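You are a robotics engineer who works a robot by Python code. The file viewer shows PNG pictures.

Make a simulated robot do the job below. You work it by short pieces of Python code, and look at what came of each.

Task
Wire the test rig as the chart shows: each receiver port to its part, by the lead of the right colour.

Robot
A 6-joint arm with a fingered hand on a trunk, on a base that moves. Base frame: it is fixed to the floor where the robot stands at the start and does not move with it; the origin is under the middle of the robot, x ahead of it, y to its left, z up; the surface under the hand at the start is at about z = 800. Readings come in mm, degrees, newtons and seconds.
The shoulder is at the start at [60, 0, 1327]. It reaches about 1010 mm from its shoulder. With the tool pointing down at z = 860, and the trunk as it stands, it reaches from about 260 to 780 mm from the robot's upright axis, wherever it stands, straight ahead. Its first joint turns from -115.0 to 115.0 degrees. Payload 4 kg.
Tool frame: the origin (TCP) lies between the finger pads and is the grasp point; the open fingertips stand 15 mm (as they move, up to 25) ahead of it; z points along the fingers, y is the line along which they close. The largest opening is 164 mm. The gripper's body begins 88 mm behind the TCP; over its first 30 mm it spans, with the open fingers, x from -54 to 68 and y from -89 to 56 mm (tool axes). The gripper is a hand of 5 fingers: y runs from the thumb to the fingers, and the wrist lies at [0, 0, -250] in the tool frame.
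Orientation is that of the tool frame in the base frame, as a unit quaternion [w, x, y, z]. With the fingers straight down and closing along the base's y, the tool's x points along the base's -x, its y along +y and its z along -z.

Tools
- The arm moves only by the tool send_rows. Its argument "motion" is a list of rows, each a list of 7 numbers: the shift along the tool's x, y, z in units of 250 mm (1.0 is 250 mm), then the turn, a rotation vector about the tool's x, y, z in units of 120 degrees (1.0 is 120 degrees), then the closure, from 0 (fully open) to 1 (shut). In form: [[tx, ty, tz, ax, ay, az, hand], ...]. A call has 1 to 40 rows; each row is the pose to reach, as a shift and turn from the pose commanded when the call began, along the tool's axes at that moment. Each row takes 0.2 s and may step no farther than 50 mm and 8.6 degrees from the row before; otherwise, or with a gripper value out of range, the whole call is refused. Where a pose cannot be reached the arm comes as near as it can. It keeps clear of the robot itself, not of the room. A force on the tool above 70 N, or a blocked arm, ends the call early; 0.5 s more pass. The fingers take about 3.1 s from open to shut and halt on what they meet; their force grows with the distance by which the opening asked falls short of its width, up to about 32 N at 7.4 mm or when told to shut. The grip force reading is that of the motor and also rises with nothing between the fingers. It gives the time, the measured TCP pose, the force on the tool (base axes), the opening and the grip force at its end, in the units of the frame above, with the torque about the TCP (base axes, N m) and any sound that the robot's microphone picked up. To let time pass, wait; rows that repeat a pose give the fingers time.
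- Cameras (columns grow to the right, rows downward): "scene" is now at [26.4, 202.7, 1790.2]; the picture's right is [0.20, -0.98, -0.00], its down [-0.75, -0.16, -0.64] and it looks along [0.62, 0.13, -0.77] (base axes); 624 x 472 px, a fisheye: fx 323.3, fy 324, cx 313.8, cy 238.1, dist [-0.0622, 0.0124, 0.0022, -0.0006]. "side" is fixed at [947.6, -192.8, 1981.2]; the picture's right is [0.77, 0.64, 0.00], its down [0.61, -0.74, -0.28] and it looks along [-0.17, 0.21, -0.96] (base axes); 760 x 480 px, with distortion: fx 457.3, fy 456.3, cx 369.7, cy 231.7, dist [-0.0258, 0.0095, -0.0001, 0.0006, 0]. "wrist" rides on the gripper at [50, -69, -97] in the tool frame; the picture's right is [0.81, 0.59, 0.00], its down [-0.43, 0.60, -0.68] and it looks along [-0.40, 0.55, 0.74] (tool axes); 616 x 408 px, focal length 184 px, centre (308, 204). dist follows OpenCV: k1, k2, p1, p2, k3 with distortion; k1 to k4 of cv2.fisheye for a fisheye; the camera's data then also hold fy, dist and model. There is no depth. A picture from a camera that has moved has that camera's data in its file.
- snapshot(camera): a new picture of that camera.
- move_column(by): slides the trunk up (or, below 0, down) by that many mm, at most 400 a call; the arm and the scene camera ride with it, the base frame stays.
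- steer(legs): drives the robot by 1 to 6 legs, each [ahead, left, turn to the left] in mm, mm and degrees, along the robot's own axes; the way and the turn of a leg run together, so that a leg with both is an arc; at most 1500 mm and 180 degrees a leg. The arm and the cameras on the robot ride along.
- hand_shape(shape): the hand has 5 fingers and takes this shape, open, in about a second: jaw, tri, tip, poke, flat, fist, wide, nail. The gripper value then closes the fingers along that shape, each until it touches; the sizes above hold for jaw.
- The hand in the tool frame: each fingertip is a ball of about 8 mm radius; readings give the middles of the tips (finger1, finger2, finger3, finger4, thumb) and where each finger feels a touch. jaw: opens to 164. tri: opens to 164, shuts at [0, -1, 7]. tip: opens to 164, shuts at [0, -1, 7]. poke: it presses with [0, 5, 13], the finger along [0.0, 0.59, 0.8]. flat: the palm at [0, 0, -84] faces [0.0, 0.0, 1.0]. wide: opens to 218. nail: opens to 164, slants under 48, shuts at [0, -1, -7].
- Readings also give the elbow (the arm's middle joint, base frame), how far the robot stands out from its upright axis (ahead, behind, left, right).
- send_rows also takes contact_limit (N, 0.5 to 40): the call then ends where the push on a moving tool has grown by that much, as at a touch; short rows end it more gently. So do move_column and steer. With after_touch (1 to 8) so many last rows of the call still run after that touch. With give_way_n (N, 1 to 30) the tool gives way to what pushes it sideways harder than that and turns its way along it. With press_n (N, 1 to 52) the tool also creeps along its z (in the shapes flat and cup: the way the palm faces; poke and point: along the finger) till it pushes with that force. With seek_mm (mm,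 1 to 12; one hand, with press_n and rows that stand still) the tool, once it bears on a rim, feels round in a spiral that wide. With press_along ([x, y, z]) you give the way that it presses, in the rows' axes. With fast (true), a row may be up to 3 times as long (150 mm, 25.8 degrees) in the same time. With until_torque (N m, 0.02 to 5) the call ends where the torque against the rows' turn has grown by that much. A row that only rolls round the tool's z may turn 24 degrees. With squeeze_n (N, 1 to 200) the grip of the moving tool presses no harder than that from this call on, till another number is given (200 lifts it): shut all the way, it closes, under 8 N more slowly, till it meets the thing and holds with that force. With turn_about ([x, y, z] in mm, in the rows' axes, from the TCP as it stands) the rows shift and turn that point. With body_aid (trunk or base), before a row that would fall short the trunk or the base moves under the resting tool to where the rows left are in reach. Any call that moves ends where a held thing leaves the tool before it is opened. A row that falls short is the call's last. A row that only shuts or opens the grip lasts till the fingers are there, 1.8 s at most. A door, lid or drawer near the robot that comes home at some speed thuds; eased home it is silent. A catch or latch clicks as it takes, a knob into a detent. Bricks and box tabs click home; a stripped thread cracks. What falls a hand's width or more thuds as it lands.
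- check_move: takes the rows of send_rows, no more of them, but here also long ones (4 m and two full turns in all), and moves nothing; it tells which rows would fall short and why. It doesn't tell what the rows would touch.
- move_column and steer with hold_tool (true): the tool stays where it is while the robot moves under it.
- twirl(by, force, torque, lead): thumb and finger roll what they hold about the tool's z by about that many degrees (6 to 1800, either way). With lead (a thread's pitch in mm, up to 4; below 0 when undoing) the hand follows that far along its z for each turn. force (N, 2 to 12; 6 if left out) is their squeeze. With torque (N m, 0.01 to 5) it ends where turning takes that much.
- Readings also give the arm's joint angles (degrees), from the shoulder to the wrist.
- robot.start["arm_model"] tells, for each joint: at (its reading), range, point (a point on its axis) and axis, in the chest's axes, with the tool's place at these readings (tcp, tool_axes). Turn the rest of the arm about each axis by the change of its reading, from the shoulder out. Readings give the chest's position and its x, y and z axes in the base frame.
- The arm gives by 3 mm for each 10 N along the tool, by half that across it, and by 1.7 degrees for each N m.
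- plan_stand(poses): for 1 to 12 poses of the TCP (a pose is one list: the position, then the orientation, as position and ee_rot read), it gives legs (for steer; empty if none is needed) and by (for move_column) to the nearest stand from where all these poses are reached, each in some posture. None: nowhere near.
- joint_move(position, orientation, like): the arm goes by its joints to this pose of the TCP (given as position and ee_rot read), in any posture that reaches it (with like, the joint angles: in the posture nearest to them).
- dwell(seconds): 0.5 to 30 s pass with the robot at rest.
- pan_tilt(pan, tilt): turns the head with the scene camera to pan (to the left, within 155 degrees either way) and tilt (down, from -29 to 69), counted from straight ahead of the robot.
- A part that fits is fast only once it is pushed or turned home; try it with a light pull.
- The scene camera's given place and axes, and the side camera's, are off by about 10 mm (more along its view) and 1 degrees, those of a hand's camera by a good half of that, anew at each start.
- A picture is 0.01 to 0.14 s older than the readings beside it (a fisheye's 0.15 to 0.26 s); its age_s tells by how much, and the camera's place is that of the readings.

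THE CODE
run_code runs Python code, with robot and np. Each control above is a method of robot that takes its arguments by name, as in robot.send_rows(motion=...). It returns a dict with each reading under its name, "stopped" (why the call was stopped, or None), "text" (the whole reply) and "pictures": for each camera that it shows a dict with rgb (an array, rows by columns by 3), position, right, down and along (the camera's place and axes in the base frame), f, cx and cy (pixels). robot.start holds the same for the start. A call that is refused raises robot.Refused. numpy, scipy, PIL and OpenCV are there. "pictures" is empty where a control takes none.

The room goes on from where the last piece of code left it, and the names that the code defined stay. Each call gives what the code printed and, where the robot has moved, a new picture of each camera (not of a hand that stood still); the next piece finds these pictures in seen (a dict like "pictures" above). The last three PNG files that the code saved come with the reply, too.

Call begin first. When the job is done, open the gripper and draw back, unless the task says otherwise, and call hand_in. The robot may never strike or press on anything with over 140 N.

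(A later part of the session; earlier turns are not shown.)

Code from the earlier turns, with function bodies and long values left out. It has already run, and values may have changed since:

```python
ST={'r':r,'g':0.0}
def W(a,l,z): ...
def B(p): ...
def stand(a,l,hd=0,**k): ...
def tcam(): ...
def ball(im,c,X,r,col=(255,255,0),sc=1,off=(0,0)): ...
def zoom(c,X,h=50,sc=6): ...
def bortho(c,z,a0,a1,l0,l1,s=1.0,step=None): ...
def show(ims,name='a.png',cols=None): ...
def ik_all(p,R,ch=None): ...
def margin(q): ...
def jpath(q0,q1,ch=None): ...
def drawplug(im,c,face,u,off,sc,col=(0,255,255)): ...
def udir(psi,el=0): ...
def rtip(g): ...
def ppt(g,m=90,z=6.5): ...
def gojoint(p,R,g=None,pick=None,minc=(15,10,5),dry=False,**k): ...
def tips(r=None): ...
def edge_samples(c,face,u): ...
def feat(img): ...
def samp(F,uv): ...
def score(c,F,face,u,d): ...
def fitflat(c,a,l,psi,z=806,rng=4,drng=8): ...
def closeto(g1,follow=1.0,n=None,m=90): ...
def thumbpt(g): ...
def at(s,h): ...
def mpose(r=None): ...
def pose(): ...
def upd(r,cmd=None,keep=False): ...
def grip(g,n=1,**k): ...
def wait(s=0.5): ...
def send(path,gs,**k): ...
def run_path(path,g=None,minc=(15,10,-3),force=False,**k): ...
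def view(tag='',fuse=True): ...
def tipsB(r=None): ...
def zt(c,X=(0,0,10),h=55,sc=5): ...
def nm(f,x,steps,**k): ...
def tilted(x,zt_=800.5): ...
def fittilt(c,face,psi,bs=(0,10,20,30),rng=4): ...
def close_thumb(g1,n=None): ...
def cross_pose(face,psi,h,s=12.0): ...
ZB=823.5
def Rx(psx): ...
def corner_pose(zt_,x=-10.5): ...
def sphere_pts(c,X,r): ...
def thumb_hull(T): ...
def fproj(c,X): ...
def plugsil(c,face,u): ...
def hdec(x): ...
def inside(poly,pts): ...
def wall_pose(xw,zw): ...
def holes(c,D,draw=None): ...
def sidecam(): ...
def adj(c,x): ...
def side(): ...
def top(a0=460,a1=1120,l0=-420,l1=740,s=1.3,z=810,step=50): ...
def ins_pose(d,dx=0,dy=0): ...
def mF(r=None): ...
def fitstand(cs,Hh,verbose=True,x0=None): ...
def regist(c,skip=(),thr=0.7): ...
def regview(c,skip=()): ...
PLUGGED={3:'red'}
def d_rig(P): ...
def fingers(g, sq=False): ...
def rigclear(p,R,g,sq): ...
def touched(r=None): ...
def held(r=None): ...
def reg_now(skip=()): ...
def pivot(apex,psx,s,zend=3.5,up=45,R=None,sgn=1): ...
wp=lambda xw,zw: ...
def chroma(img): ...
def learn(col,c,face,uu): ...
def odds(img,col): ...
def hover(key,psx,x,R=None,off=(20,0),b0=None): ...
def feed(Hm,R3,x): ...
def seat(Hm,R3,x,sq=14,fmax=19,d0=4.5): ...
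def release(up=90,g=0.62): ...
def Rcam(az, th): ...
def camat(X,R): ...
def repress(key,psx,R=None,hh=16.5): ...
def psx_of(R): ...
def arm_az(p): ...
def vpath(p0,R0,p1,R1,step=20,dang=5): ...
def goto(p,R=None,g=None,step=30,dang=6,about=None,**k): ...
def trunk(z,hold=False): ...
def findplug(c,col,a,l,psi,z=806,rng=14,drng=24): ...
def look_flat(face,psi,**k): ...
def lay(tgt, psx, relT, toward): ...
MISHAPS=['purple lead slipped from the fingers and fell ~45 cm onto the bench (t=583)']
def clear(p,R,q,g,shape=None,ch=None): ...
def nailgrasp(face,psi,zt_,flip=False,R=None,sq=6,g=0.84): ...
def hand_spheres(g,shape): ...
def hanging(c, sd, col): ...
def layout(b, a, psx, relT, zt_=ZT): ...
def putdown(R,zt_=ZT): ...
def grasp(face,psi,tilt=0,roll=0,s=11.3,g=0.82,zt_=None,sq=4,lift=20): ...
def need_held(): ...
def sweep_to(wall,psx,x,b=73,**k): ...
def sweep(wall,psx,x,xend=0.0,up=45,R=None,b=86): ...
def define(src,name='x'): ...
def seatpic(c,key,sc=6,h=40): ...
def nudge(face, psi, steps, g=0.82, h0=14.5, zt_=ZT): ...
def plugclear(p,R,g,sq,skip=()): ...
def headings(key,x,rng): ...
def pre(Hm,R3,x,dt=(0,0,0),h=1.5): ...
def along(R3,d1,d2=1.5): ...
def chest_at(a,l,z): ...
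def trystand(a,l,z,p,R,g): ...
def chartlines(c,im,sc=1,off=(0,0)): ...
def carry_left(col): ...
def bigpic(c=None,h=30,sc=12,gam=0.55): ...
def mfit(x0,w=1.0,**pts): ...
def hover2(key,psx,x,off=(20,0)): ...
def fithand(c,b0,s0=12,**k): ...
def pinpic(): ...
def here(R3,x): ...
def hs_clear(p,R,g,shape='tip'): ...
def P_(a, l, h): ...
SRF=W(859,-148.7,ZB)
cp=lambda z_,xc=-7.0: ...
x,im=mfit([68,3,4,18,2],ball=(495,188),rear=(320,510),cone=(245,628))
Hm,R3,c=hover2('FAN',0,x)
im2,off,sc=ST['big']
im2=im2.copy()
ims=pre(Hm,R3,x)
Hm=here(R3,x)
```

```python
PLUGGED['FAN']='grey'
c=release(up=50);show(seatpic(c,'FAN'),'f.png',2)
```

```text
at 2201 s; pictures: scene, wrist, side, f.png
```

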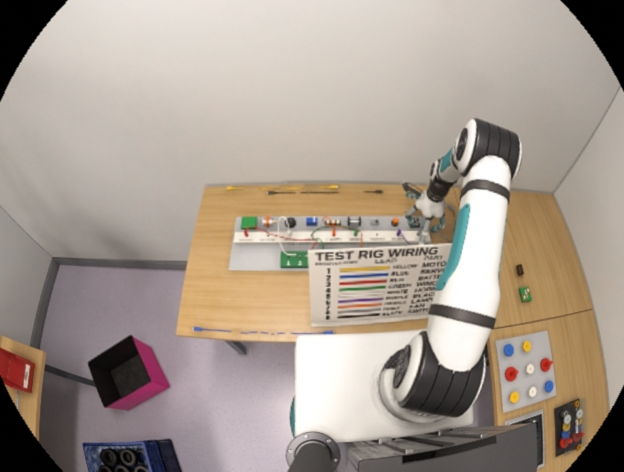

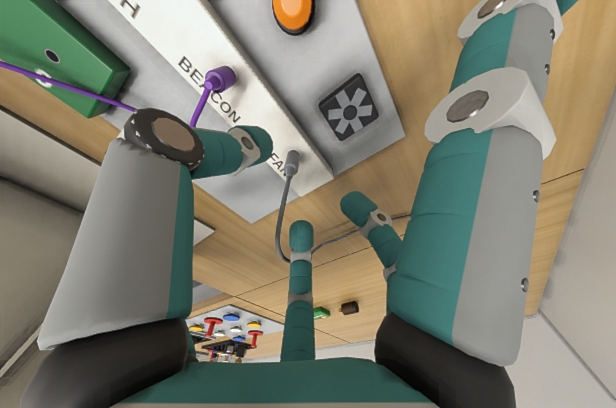

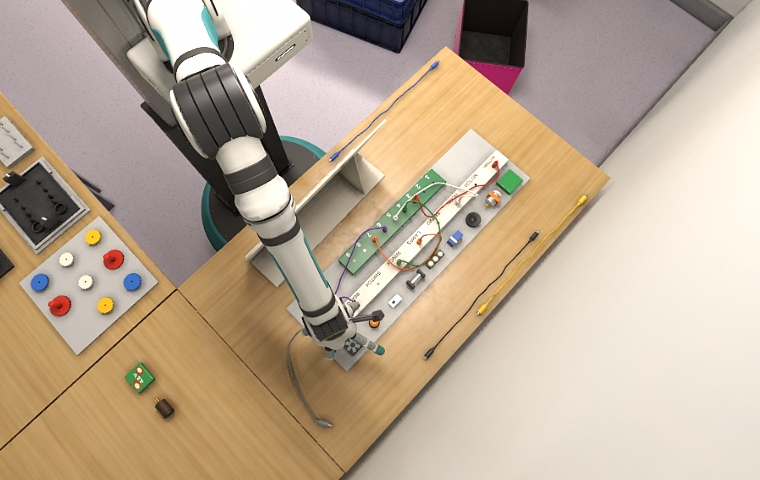

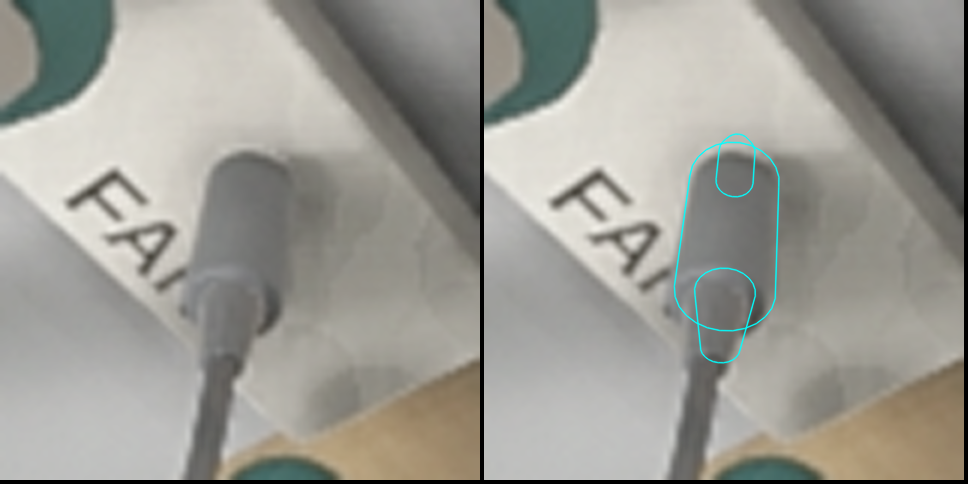

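```python
im=repress('FAN',-10,hh=17)
c=release(up=120);ims=seatpic(c,'FAN')
goto(W(900,-230,980),Rx(30),g=0.72);goto(W(940,-260,910));wait();c=view()
show(ims+[bortho(c,806,880,1020,-340,-200,3.4,20)],'f.png',3)
```

```text
reg (array([-1.1,  1.3]), 2)
rig clear [ 7.8 42.3]
gap 5.2 ff 9.7 F [0.4, -1.5, 0.7] tips [[97.8, -32.4, 1.4], [7.4, 9.6, 8.1], [-6.8, 9.9, 6.9], [-96.6, -31.2, 1.9], [-0.3, -10.7, 7.2]] touch [None, [3.3, 5.2, 7.2], [-3.3, 4.3, 7.0], None, [0.3, -5.6, 7.5]] stop None
  d 1.5 sank 0.5 F [ 0.5 -0.8  3.8] 
  d 3.0 sank 0.8 F [-0.4 -0.6  6.2] 
  d 4.5 sank 2.0 F [-0.4 -0.7  7. ] 
  d 6.0 sank 2.5 F [-0.8 -0.5 10.3] 
  d 7.5 sank 3.0 F [-1.6 -1.2 13. ] 
  d 9.0 sank 3.2 F [-2.1 -2.3 15.4] 
  d 10.5 sank 3.4 F [-2.2 -1.7 17.3] 
  d 12.0 sank 2.4 F [-2.6 -1.5 19.5] 
unloaded sank 1.3 [ 2.5 -0.9  0.3]
at 2238 s; pictures: scene, wrist, side, f.png
```

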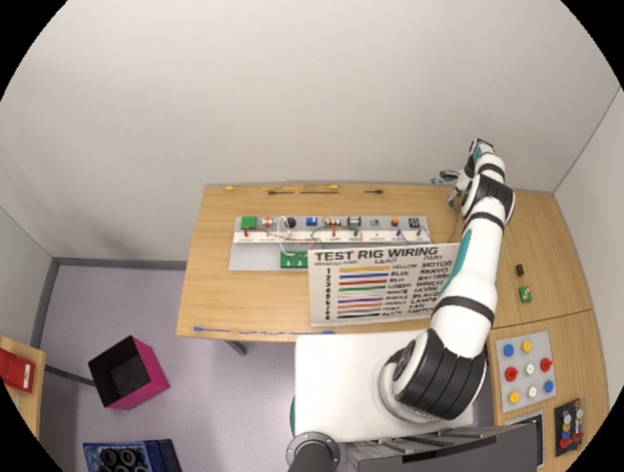

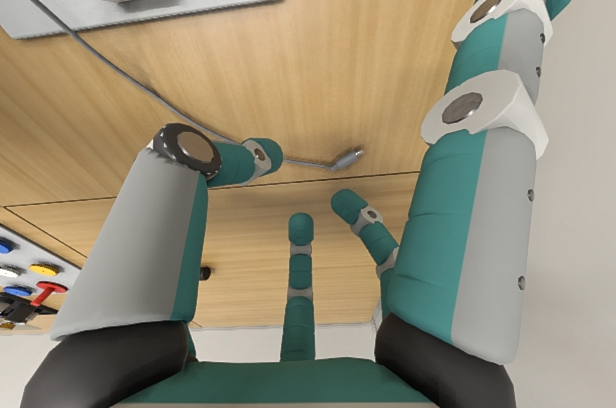

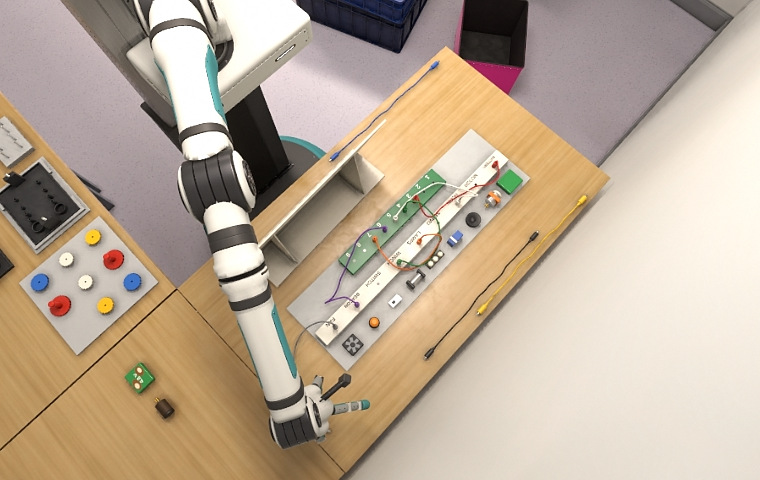

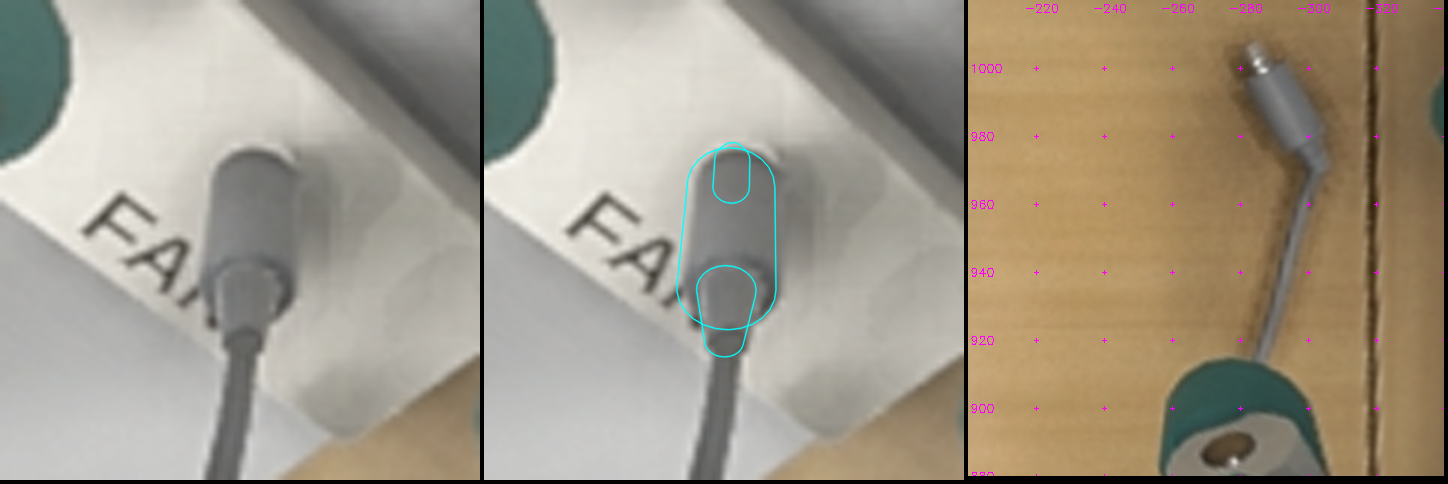

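```python
stand(312,50,hold_tool=True)
goto(W(975,-285,890),Rx(30));wait();c=view()
show([bortho(c,806,920,1060,-360,-220,3.4,20)],'f.png',1)
face,psi,sc=fitflat(c,1000,-290,31,z=806,rng=14,drng=24);print(B(face),psi,sc)
```

```text
stand [310.6  48.6] 0.40000000000000036 None
[ 998.9 -290.   806. ] 28.458629158947254 0.1743490353055224
at 2243 s; pictures: scene, wrist, side, f.png
```

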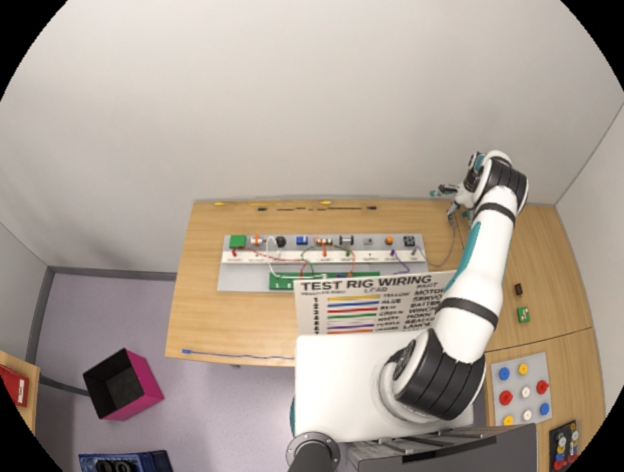

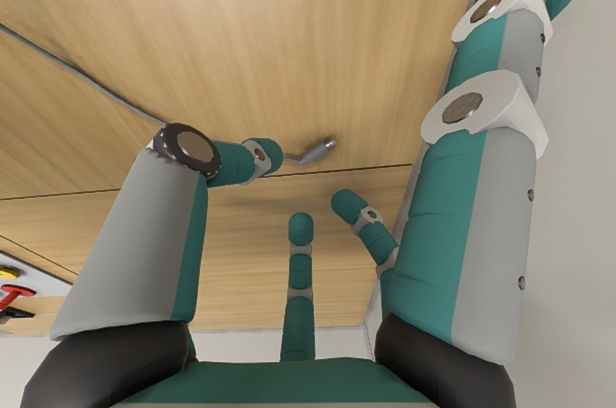

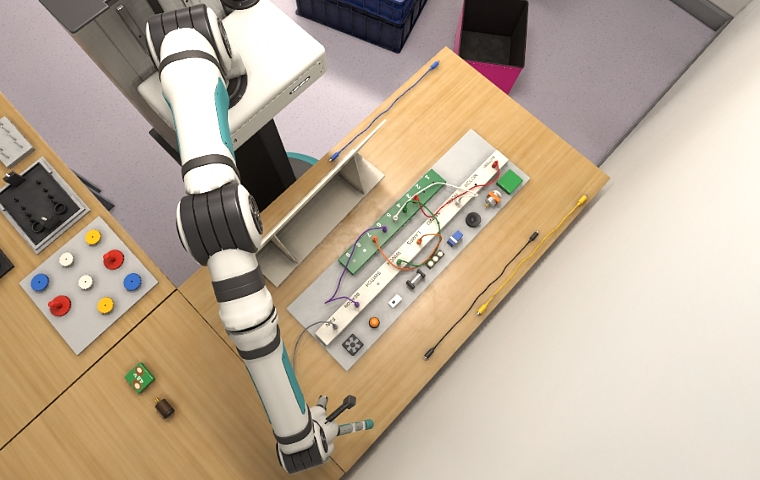

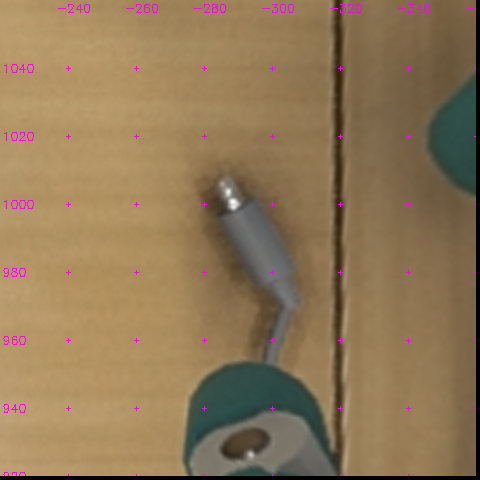

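```python
face,psi,im=look_flat(face,psi,rng=4,drng=8)
x,ims=grasp(face,psi,s=11.8,g=0.85)
show([im,ims[0]],'f.png',3);show([ims[1]],'g.png',1)
```

```text
plug [ 999.7 -289.9  806. ] 28.9 0.163
rig clear [ 0.5 17. ] [0.5 4. ]
STOPPED stopped in row 8: the force on the tool changed by as much as was aske
tips down at [8.3 7.4 8.9]
gap 12.9 ff 3.7 F [0.1, -0.3, -0.4] tips [[104.4, -34.0, -3.3], [8.2, 11.0, 5.9], [-8.0, 11.5, 6.4], [-101.5, -32.5, -0.7], [0.2, -13.2, 5.7]] touch [None, [8.2, 3.7, 7.8], [-8.4, 5.4, 8.0], None, [0.4, -6.8, 8.4]] stop None
at 2253 s; pictures: scene, wrist, side, f.png, g.png
```

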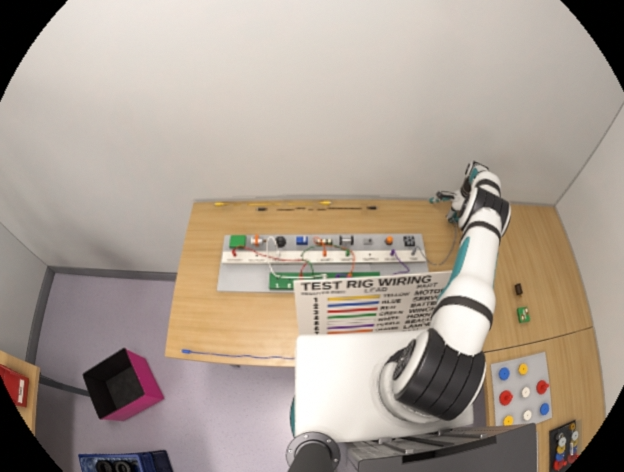

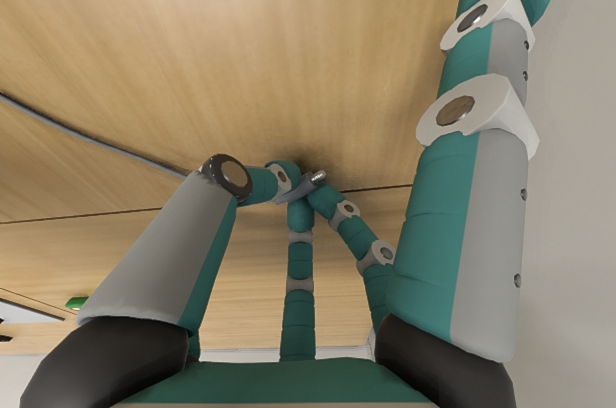

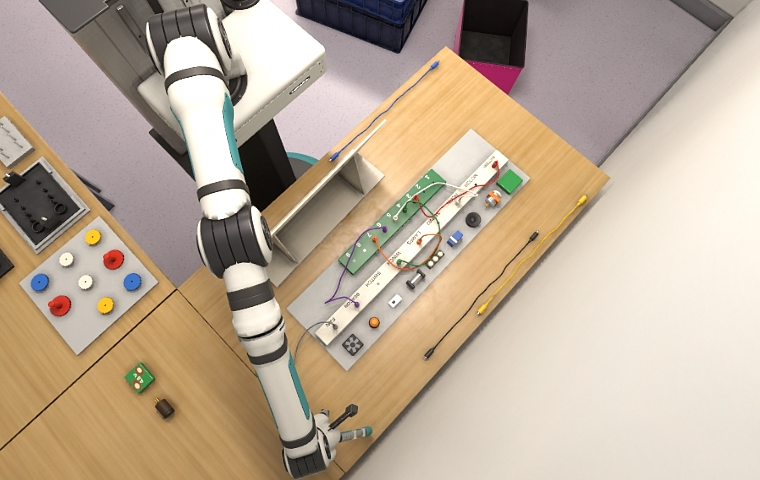

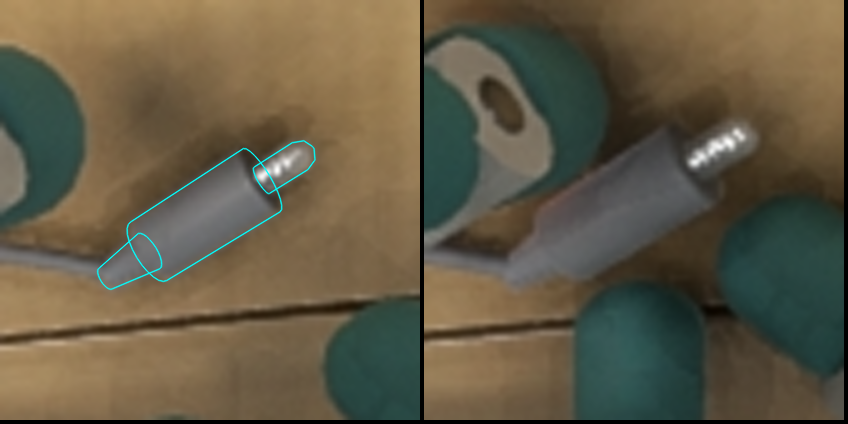

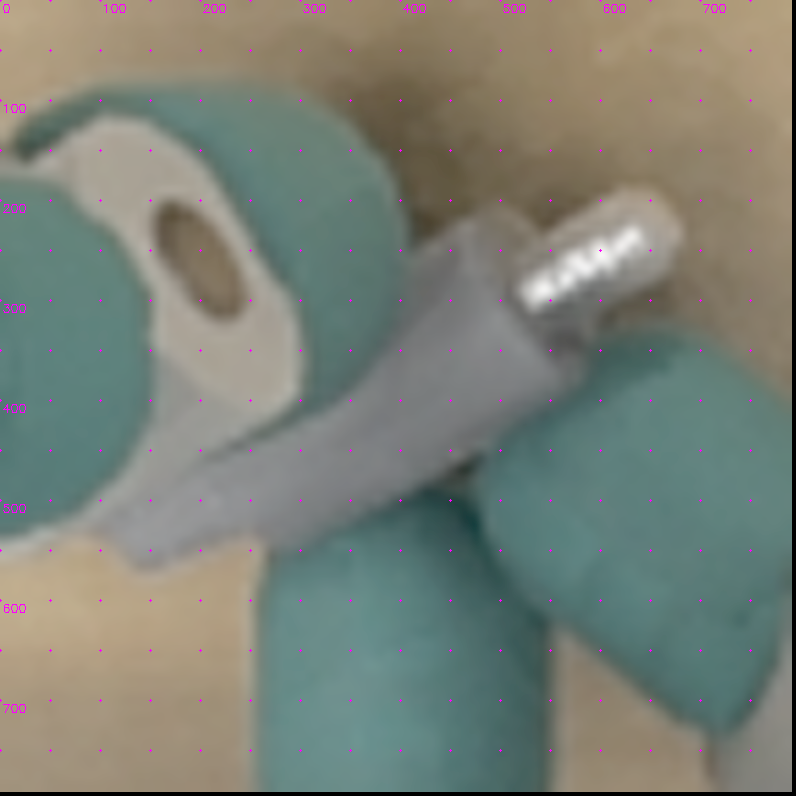

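```python
p,R=pose();goto(W(960,-270,880),R,step=9);goto(W(890,-185,890),Rx(331),step=10,dang=5);need_held()
_,im=pivot(SRF,331,12.5,zend=3.5);show([im],'g.png',1)
```

```text
reg None
rig clear at the end [2.4 3.8]
gap 11.8 ff 3.6 F [0.5, -1.8, 2.8] tips [[104.4, -34.0, -3.3], [8.2, 11.0, 5.9], [-6.9, 11.4, 5.8], [-101.5, -33.8, -1.4], [0.9, -12.7, 6.4]] touch [None, [3.6, 7.9, 7.9], [-5.9, 7.3, 5.6], None, [-0.8, -5.8, 8.1]] stop None
STOPPED stopped in row 4: the held thing left the tool; the commanded pose is
at 2268 s; pictures: scene, wrist, side, g.png
```

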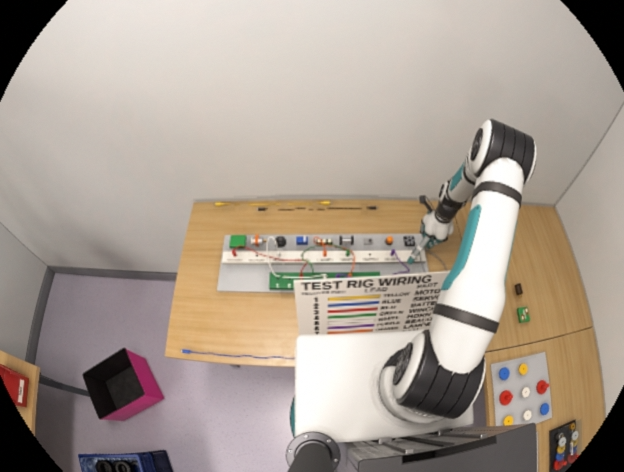

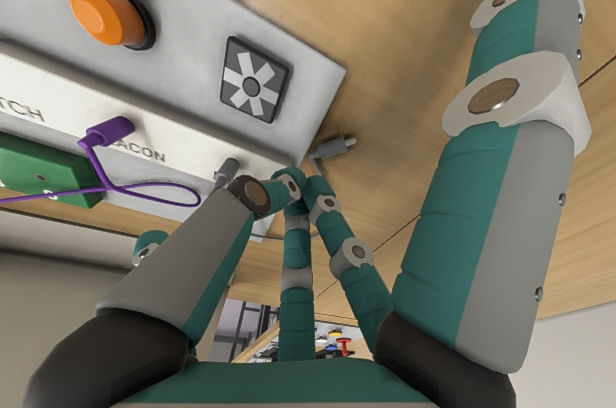

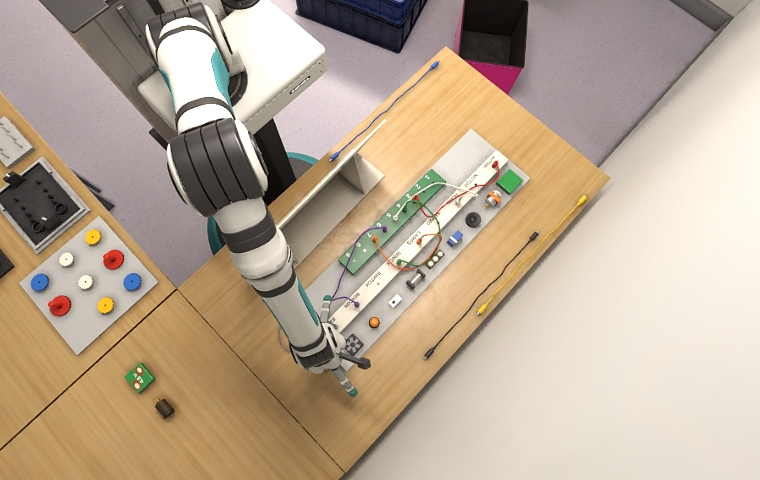

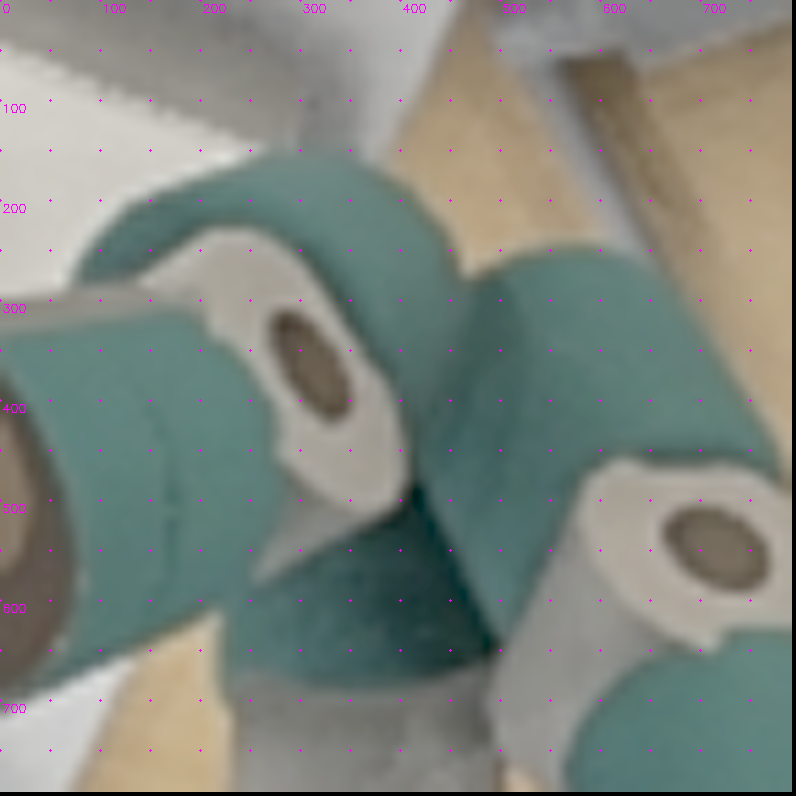

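```python
MISHAPS.append('grey lead: second plug slipped from the pinch after tipping, fell about 4 cm onto the bench; picked up again') if isinstance(MISHAPS,list) else print(MISHAPS)
upd(ST['r']);grip(0.72,3,squeeze_n=200);goto(W(890,-190,885),Rx(325),step=8);wait();c=view()
show([bortho(c,806,830,950,-240,-130,5,10)],'f.png',1)
```

```text
at 2274 s; pictures: scene, wrist, side, f.png
```

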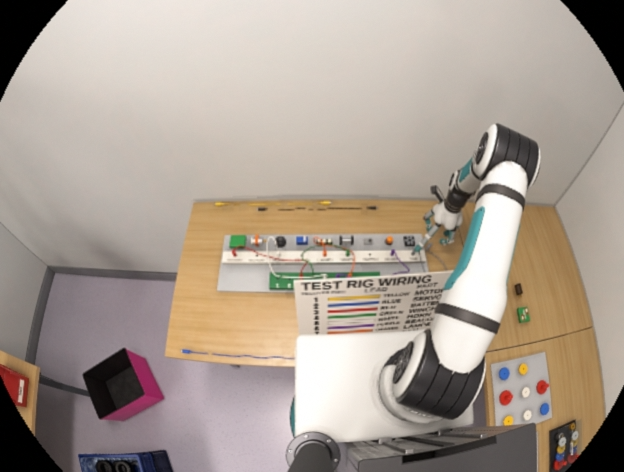

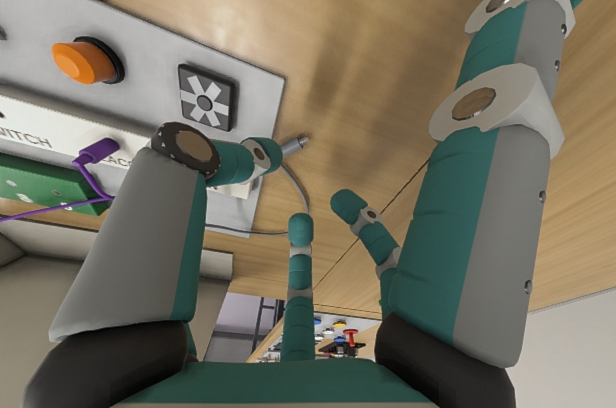

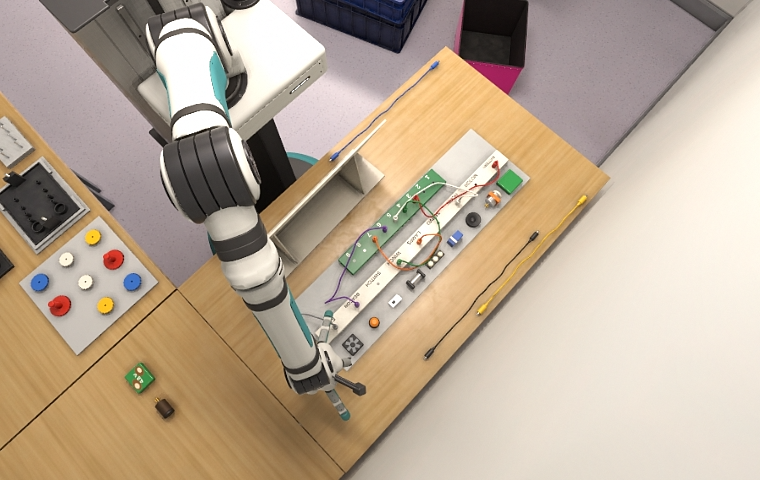

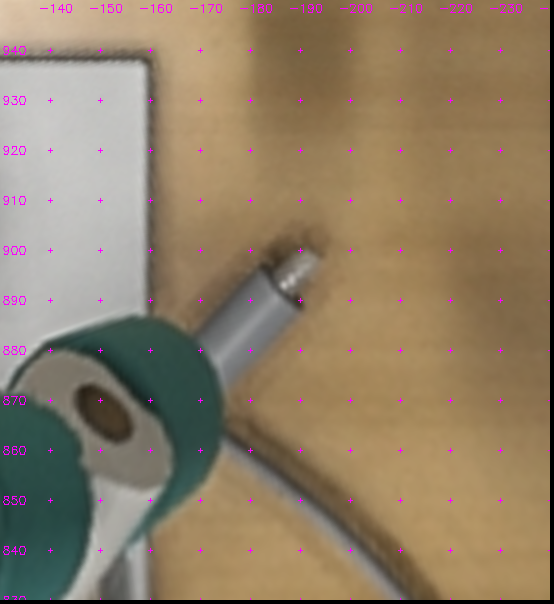

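```python
R=Rx(180);FG=np.array([0,16.5,7.]);TH=np.array([0,-21,7.])
goto(W(895,-200,920),R,g=0.85,step=10,dang=6)
p=P_(895,-156,14.5);print(rigclear(p,R,0.85,False),plugclear(p,R,0.85,False))
goto(P_(895,-158,45),R,step=6);r=goto(P_(895,-156,14.5),R,step=2.5,contact_limit=2.5);im0=zt(view(fuse=False),h=42,sc=5)
r=goto(P_(895,-169,14),R,step=2.5,contact_limit=4);r=goto(P_(895,-172,9.3),R,step=2,contact_limit=4)
r=goto(P_(897,-200,9.3),R,step=3,contact_limit=4);im1=zt(view(fuse=False),h=42,sc=5)
if not r['stopped']: r=goto(P_(905,-228,9.3),R,step=3,contact_limit=4)
p,_=pose();goto(p+[0,0,45],R,step=6);grip(0.72,2);wait();c=view();show([im0,im1,bortho(c,806,840,960,-300,-170,3.2,20)],'f.png',3)
```

```text
[ 1.5 22.5] 22.3
at 2299 s; pictures: scene, wrist, side, f.png
```

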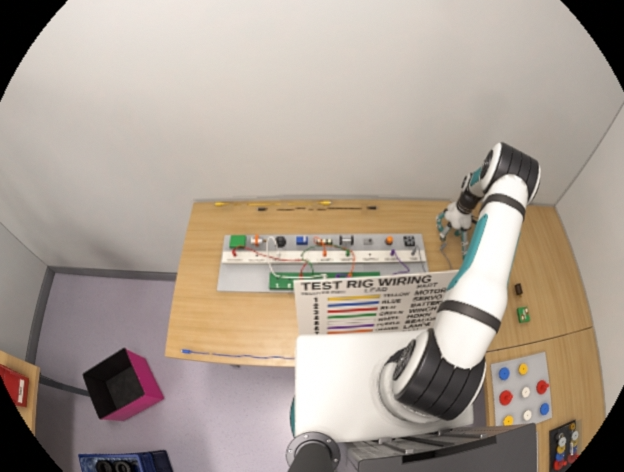

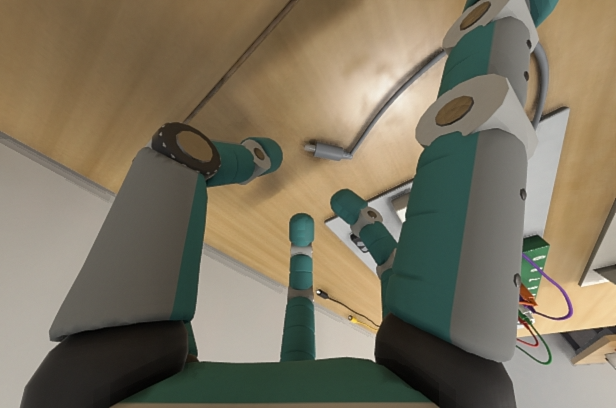

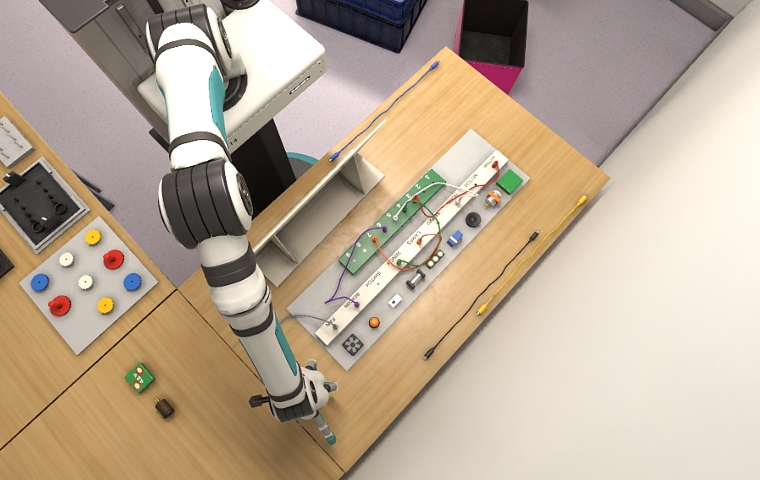

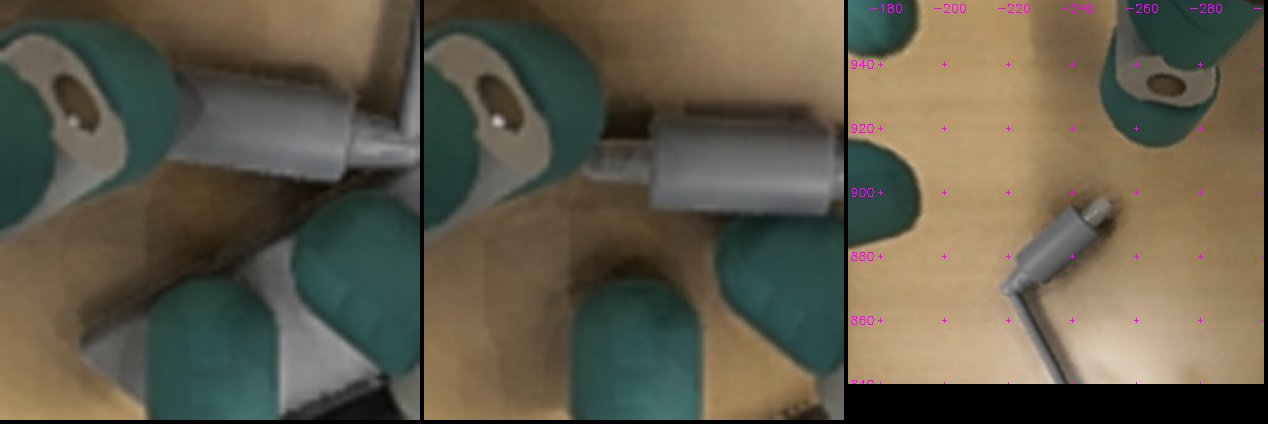

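```python
goto(P_(889,-208,40),R,g=0.85,step=6);r=goto(P_(889,-208,9.3),R,step=2.5,contact_limit=2.5)
r=goto(P_(895,-262,9.3),R,step=3,contact_limit=4)
p,_=pose();goto(p+[0,0,45],R,step=6);grip(0.72,2);wait();c=view();show([bortho(c,806,840,960,-330,-210,4,20)],'f.png',3)
```

```text
STOPPED stopped in row 10: the force on the tool changed by as much as was ask
at 2311 s; pictures: scene, wrist, side, f.png
```

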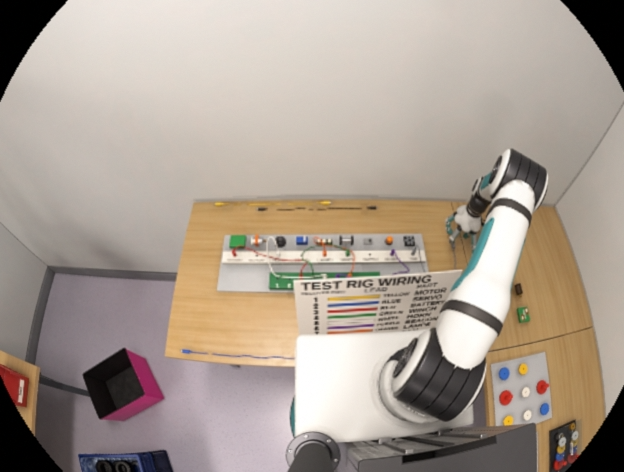

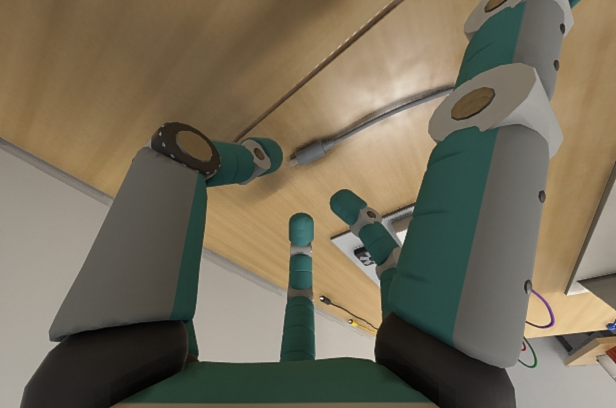

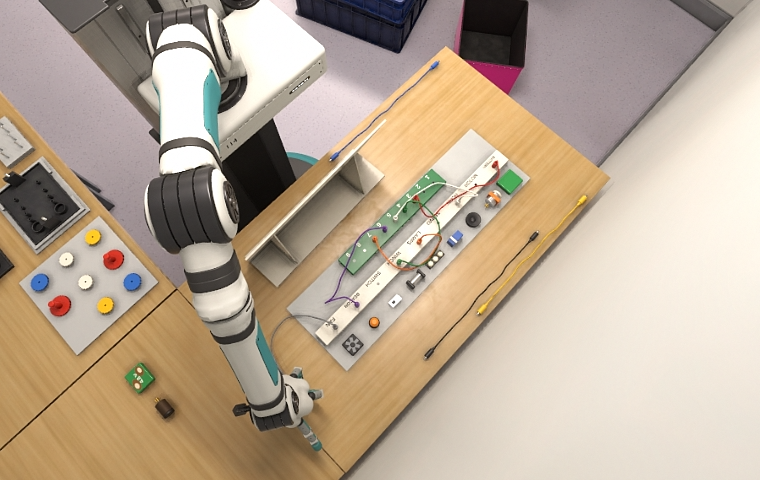

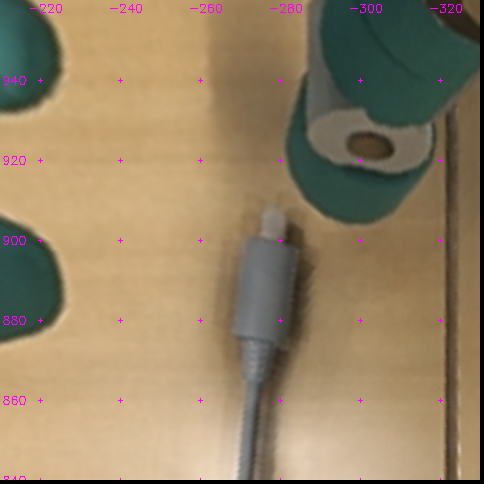

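```python
show([top()],'a.png')
```

```text
at 2311 s; pictures: a.png
```

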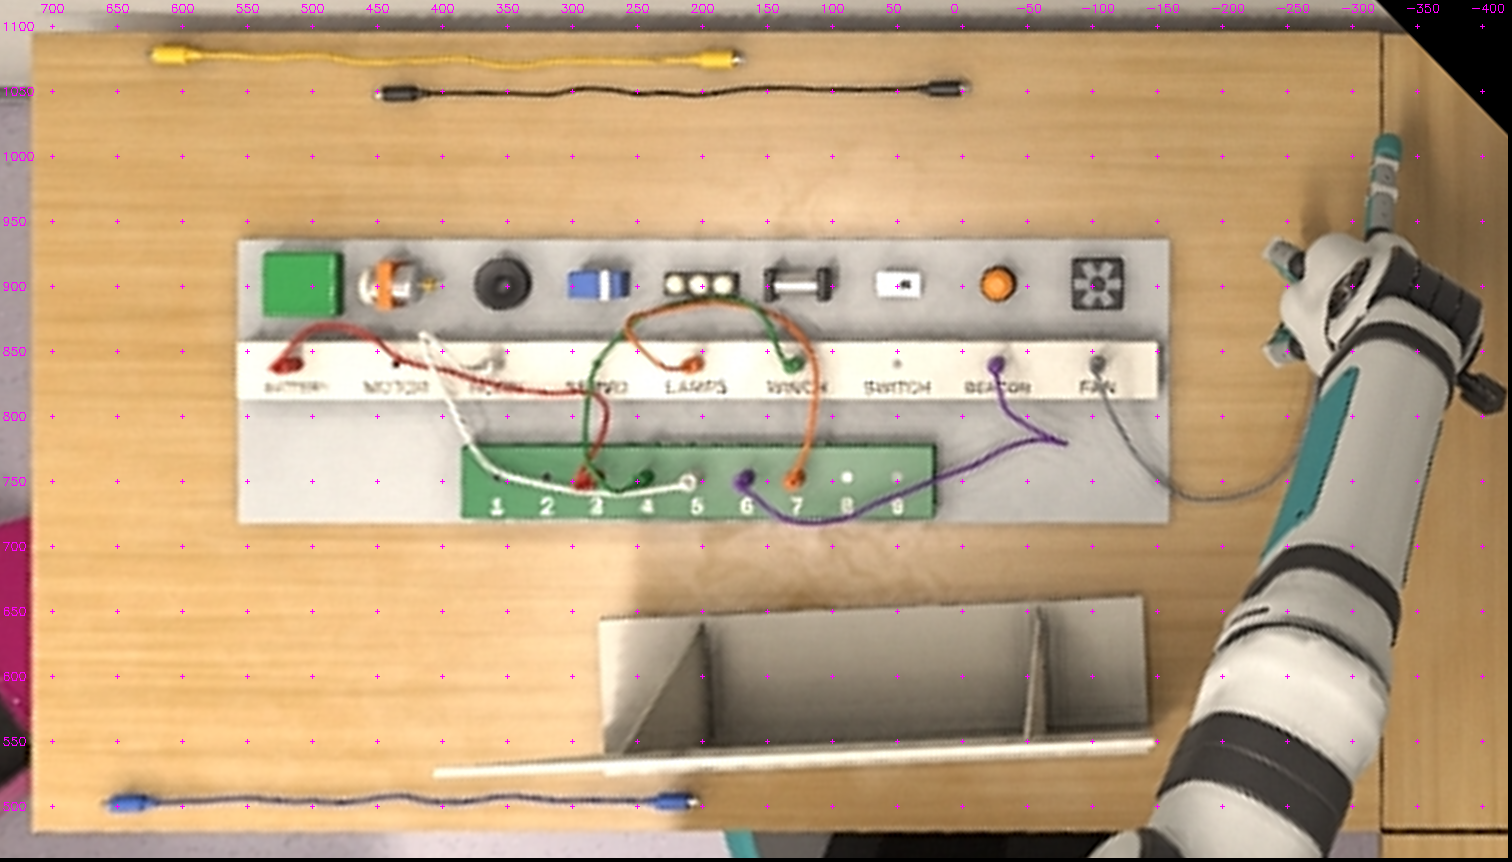

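```python
p,R=pose();print(B(p),ST['r']['arm joint angles'] if 'arm joint angles' in ST['r'] else [k for k in ST['r']])
goto(p+[0,0,60],R,step=15,g=0.72)
p,R=pose();goto(p,Rx(355),step=15,dang=7)
face,psi,im=look_flat(W(900,-278,806),-5,rng=6,drng=15)
show([im],'a.png')
```

```text
[ 894.7 -278.5  862.5] ['stopped', 'text', 't', 'position', 'ee_rot', 'wrist_force', 'mean force', 'torque', 'finger_gap', 'finger_force', 'shape', 'fingertips', 'joint angles', 'elbow', 'trunk travel left (down, up)', 'robot x, y, heading', 'stands out', 'chest position', 'chest axes', 'head pan, tilt', 'pictures']
plug [ 897.6 -279.3  806. ] -7.1 0.161
at 2320 s; pictures: scene, wrist, side, a.png
```

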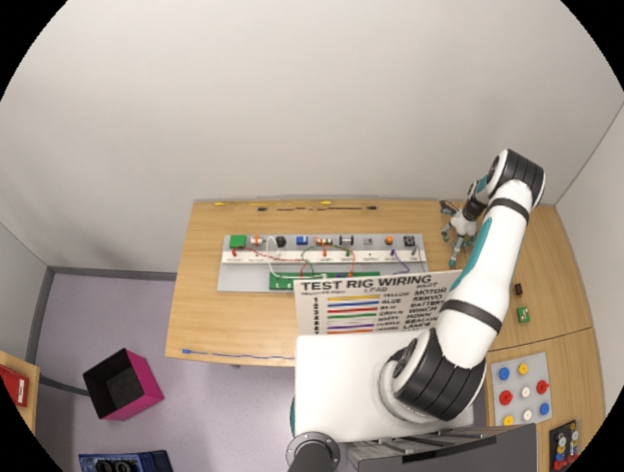

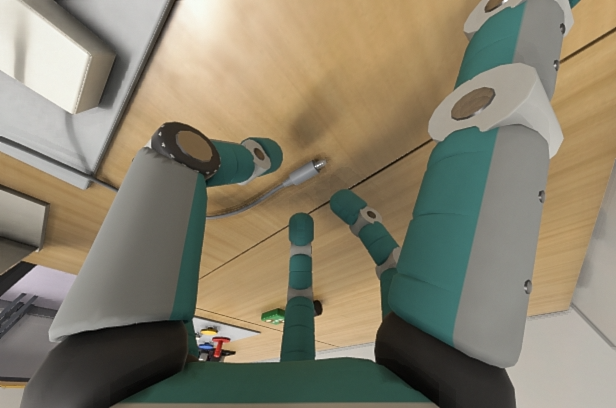

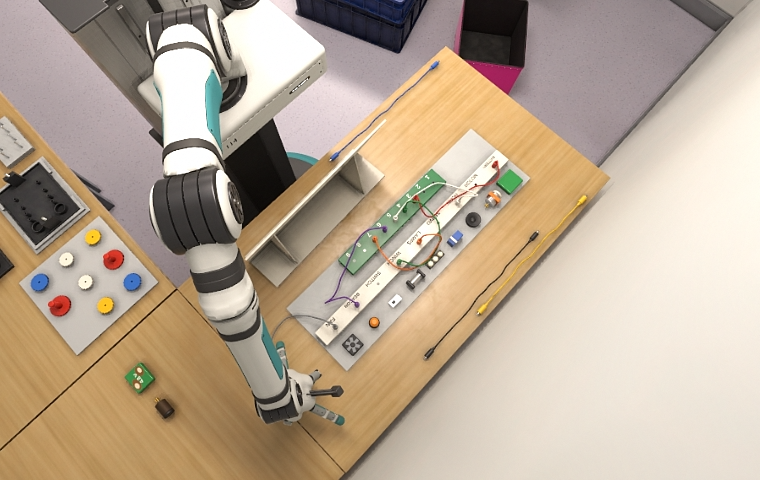

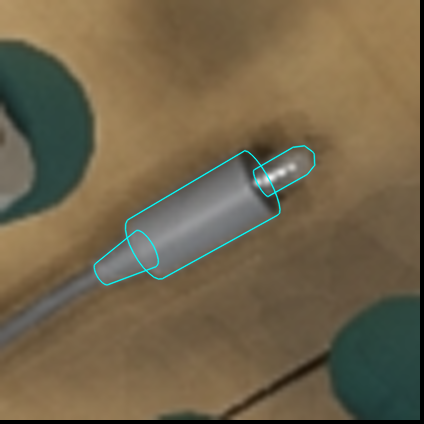

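```python
x,ims=grasp(face,psi,s=12.0)
show(ims,'a.png')
```

```text
rig clear [ 0.5 17. ] [0.5 4. ]
STOPPED stopped in row 9: the force on the tool changed by as much as was aske
tips down at [8.8 7.9 8.2]
gap 11.5 ff 3.5 F [-0.8, 0.0, -0.4] tips [[98.0, -32.1, -0.7], [7.8, 10.6, 6.1], [-7.8, 10.8, 6.0], [-98.2, -32.2, 1.2], [-0.4, -14.2, 5.7]] touch [None, [6.8, 5.8, 8.1], [-7.2, 4.6, 7.5], None, [0.4, -8.0, 7.7]] stop None
at 2330 s; pictures: scene, wrist, side, a.png
```

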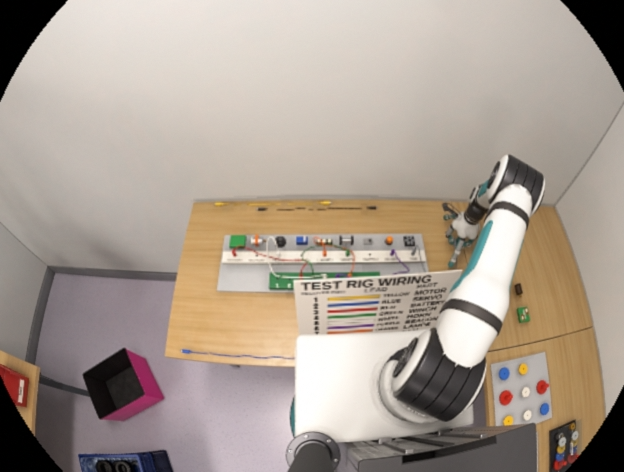

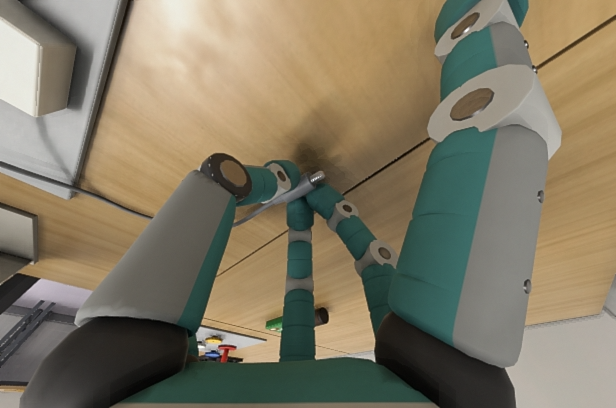

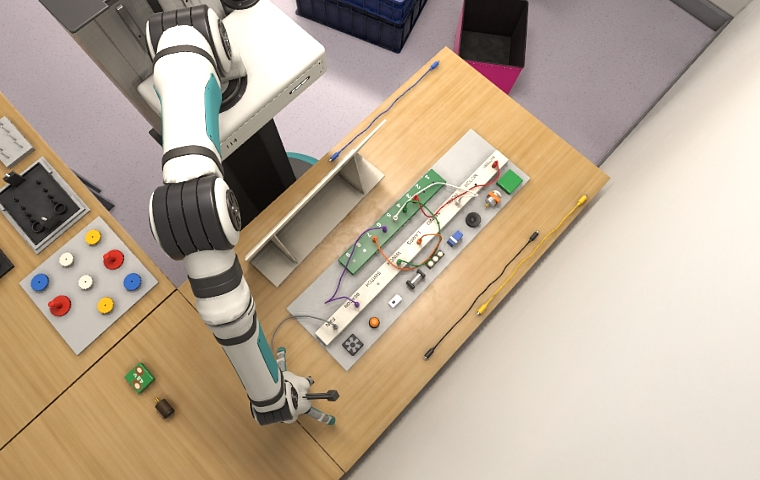

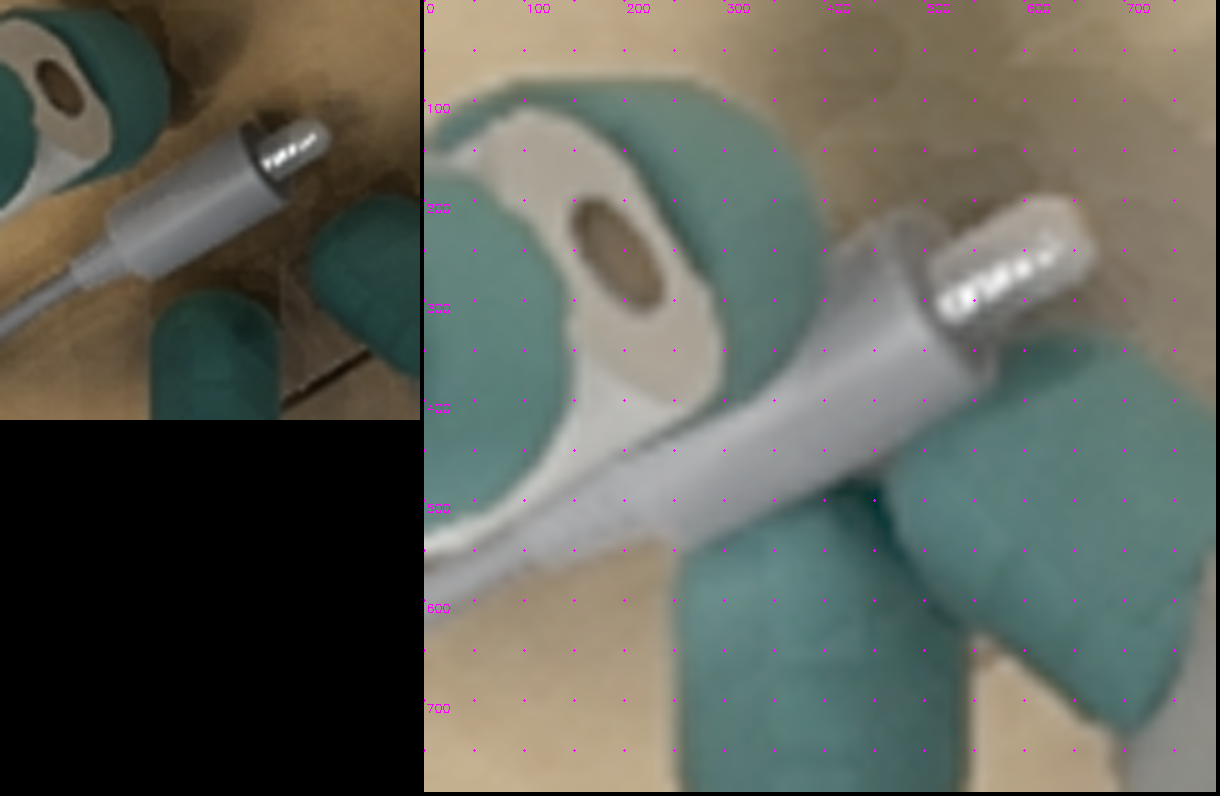

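```python
x,im0=mfit([0,0,0,12,1.5],ball=(631,240),face=(524,297),rear=(222,478))
R1=Rx(331);xc=-7.0
cp=lambda z_:(SRF-R1@np.array([xc,-1.2,z_]),R1)
p,R=pose();goto(p+[0,0,45],R,step=9)
goto(*cp(50),step=12,dang=5);goto(*cp(24),step=7);reg_now();need_held()
goto(*cp(16),step=3);wait()
im1=bigpic(view(fuse=False),h=36,sc=11)
show([im0,im1],'a.png');tips()
```

```text
mfit [ 1.2  0.9  2.6 11.3 -0.5] 1.5 tip [21.2 -1.5  9.6] centre [-0.1 -1.8  9.1]
reg None
gap 10.6 ff 4.4 F [0.1, 0.4, 0.9] tips [[98.0, -32.1, -0.7], [7.7, 11.4, 5.8], [-7.3, 9.6, 6.1], [-98.2, -32.2, 1.2], [-0.5, -12.8, 7.0]] touch [None, [6.5, 4.9, 7.5], [-8.1, 3.7, 7.8], None, [0.1, -7.3, 7.4]] stop None
at 2338 s; pictures: scene, wrist, side, a.png
```

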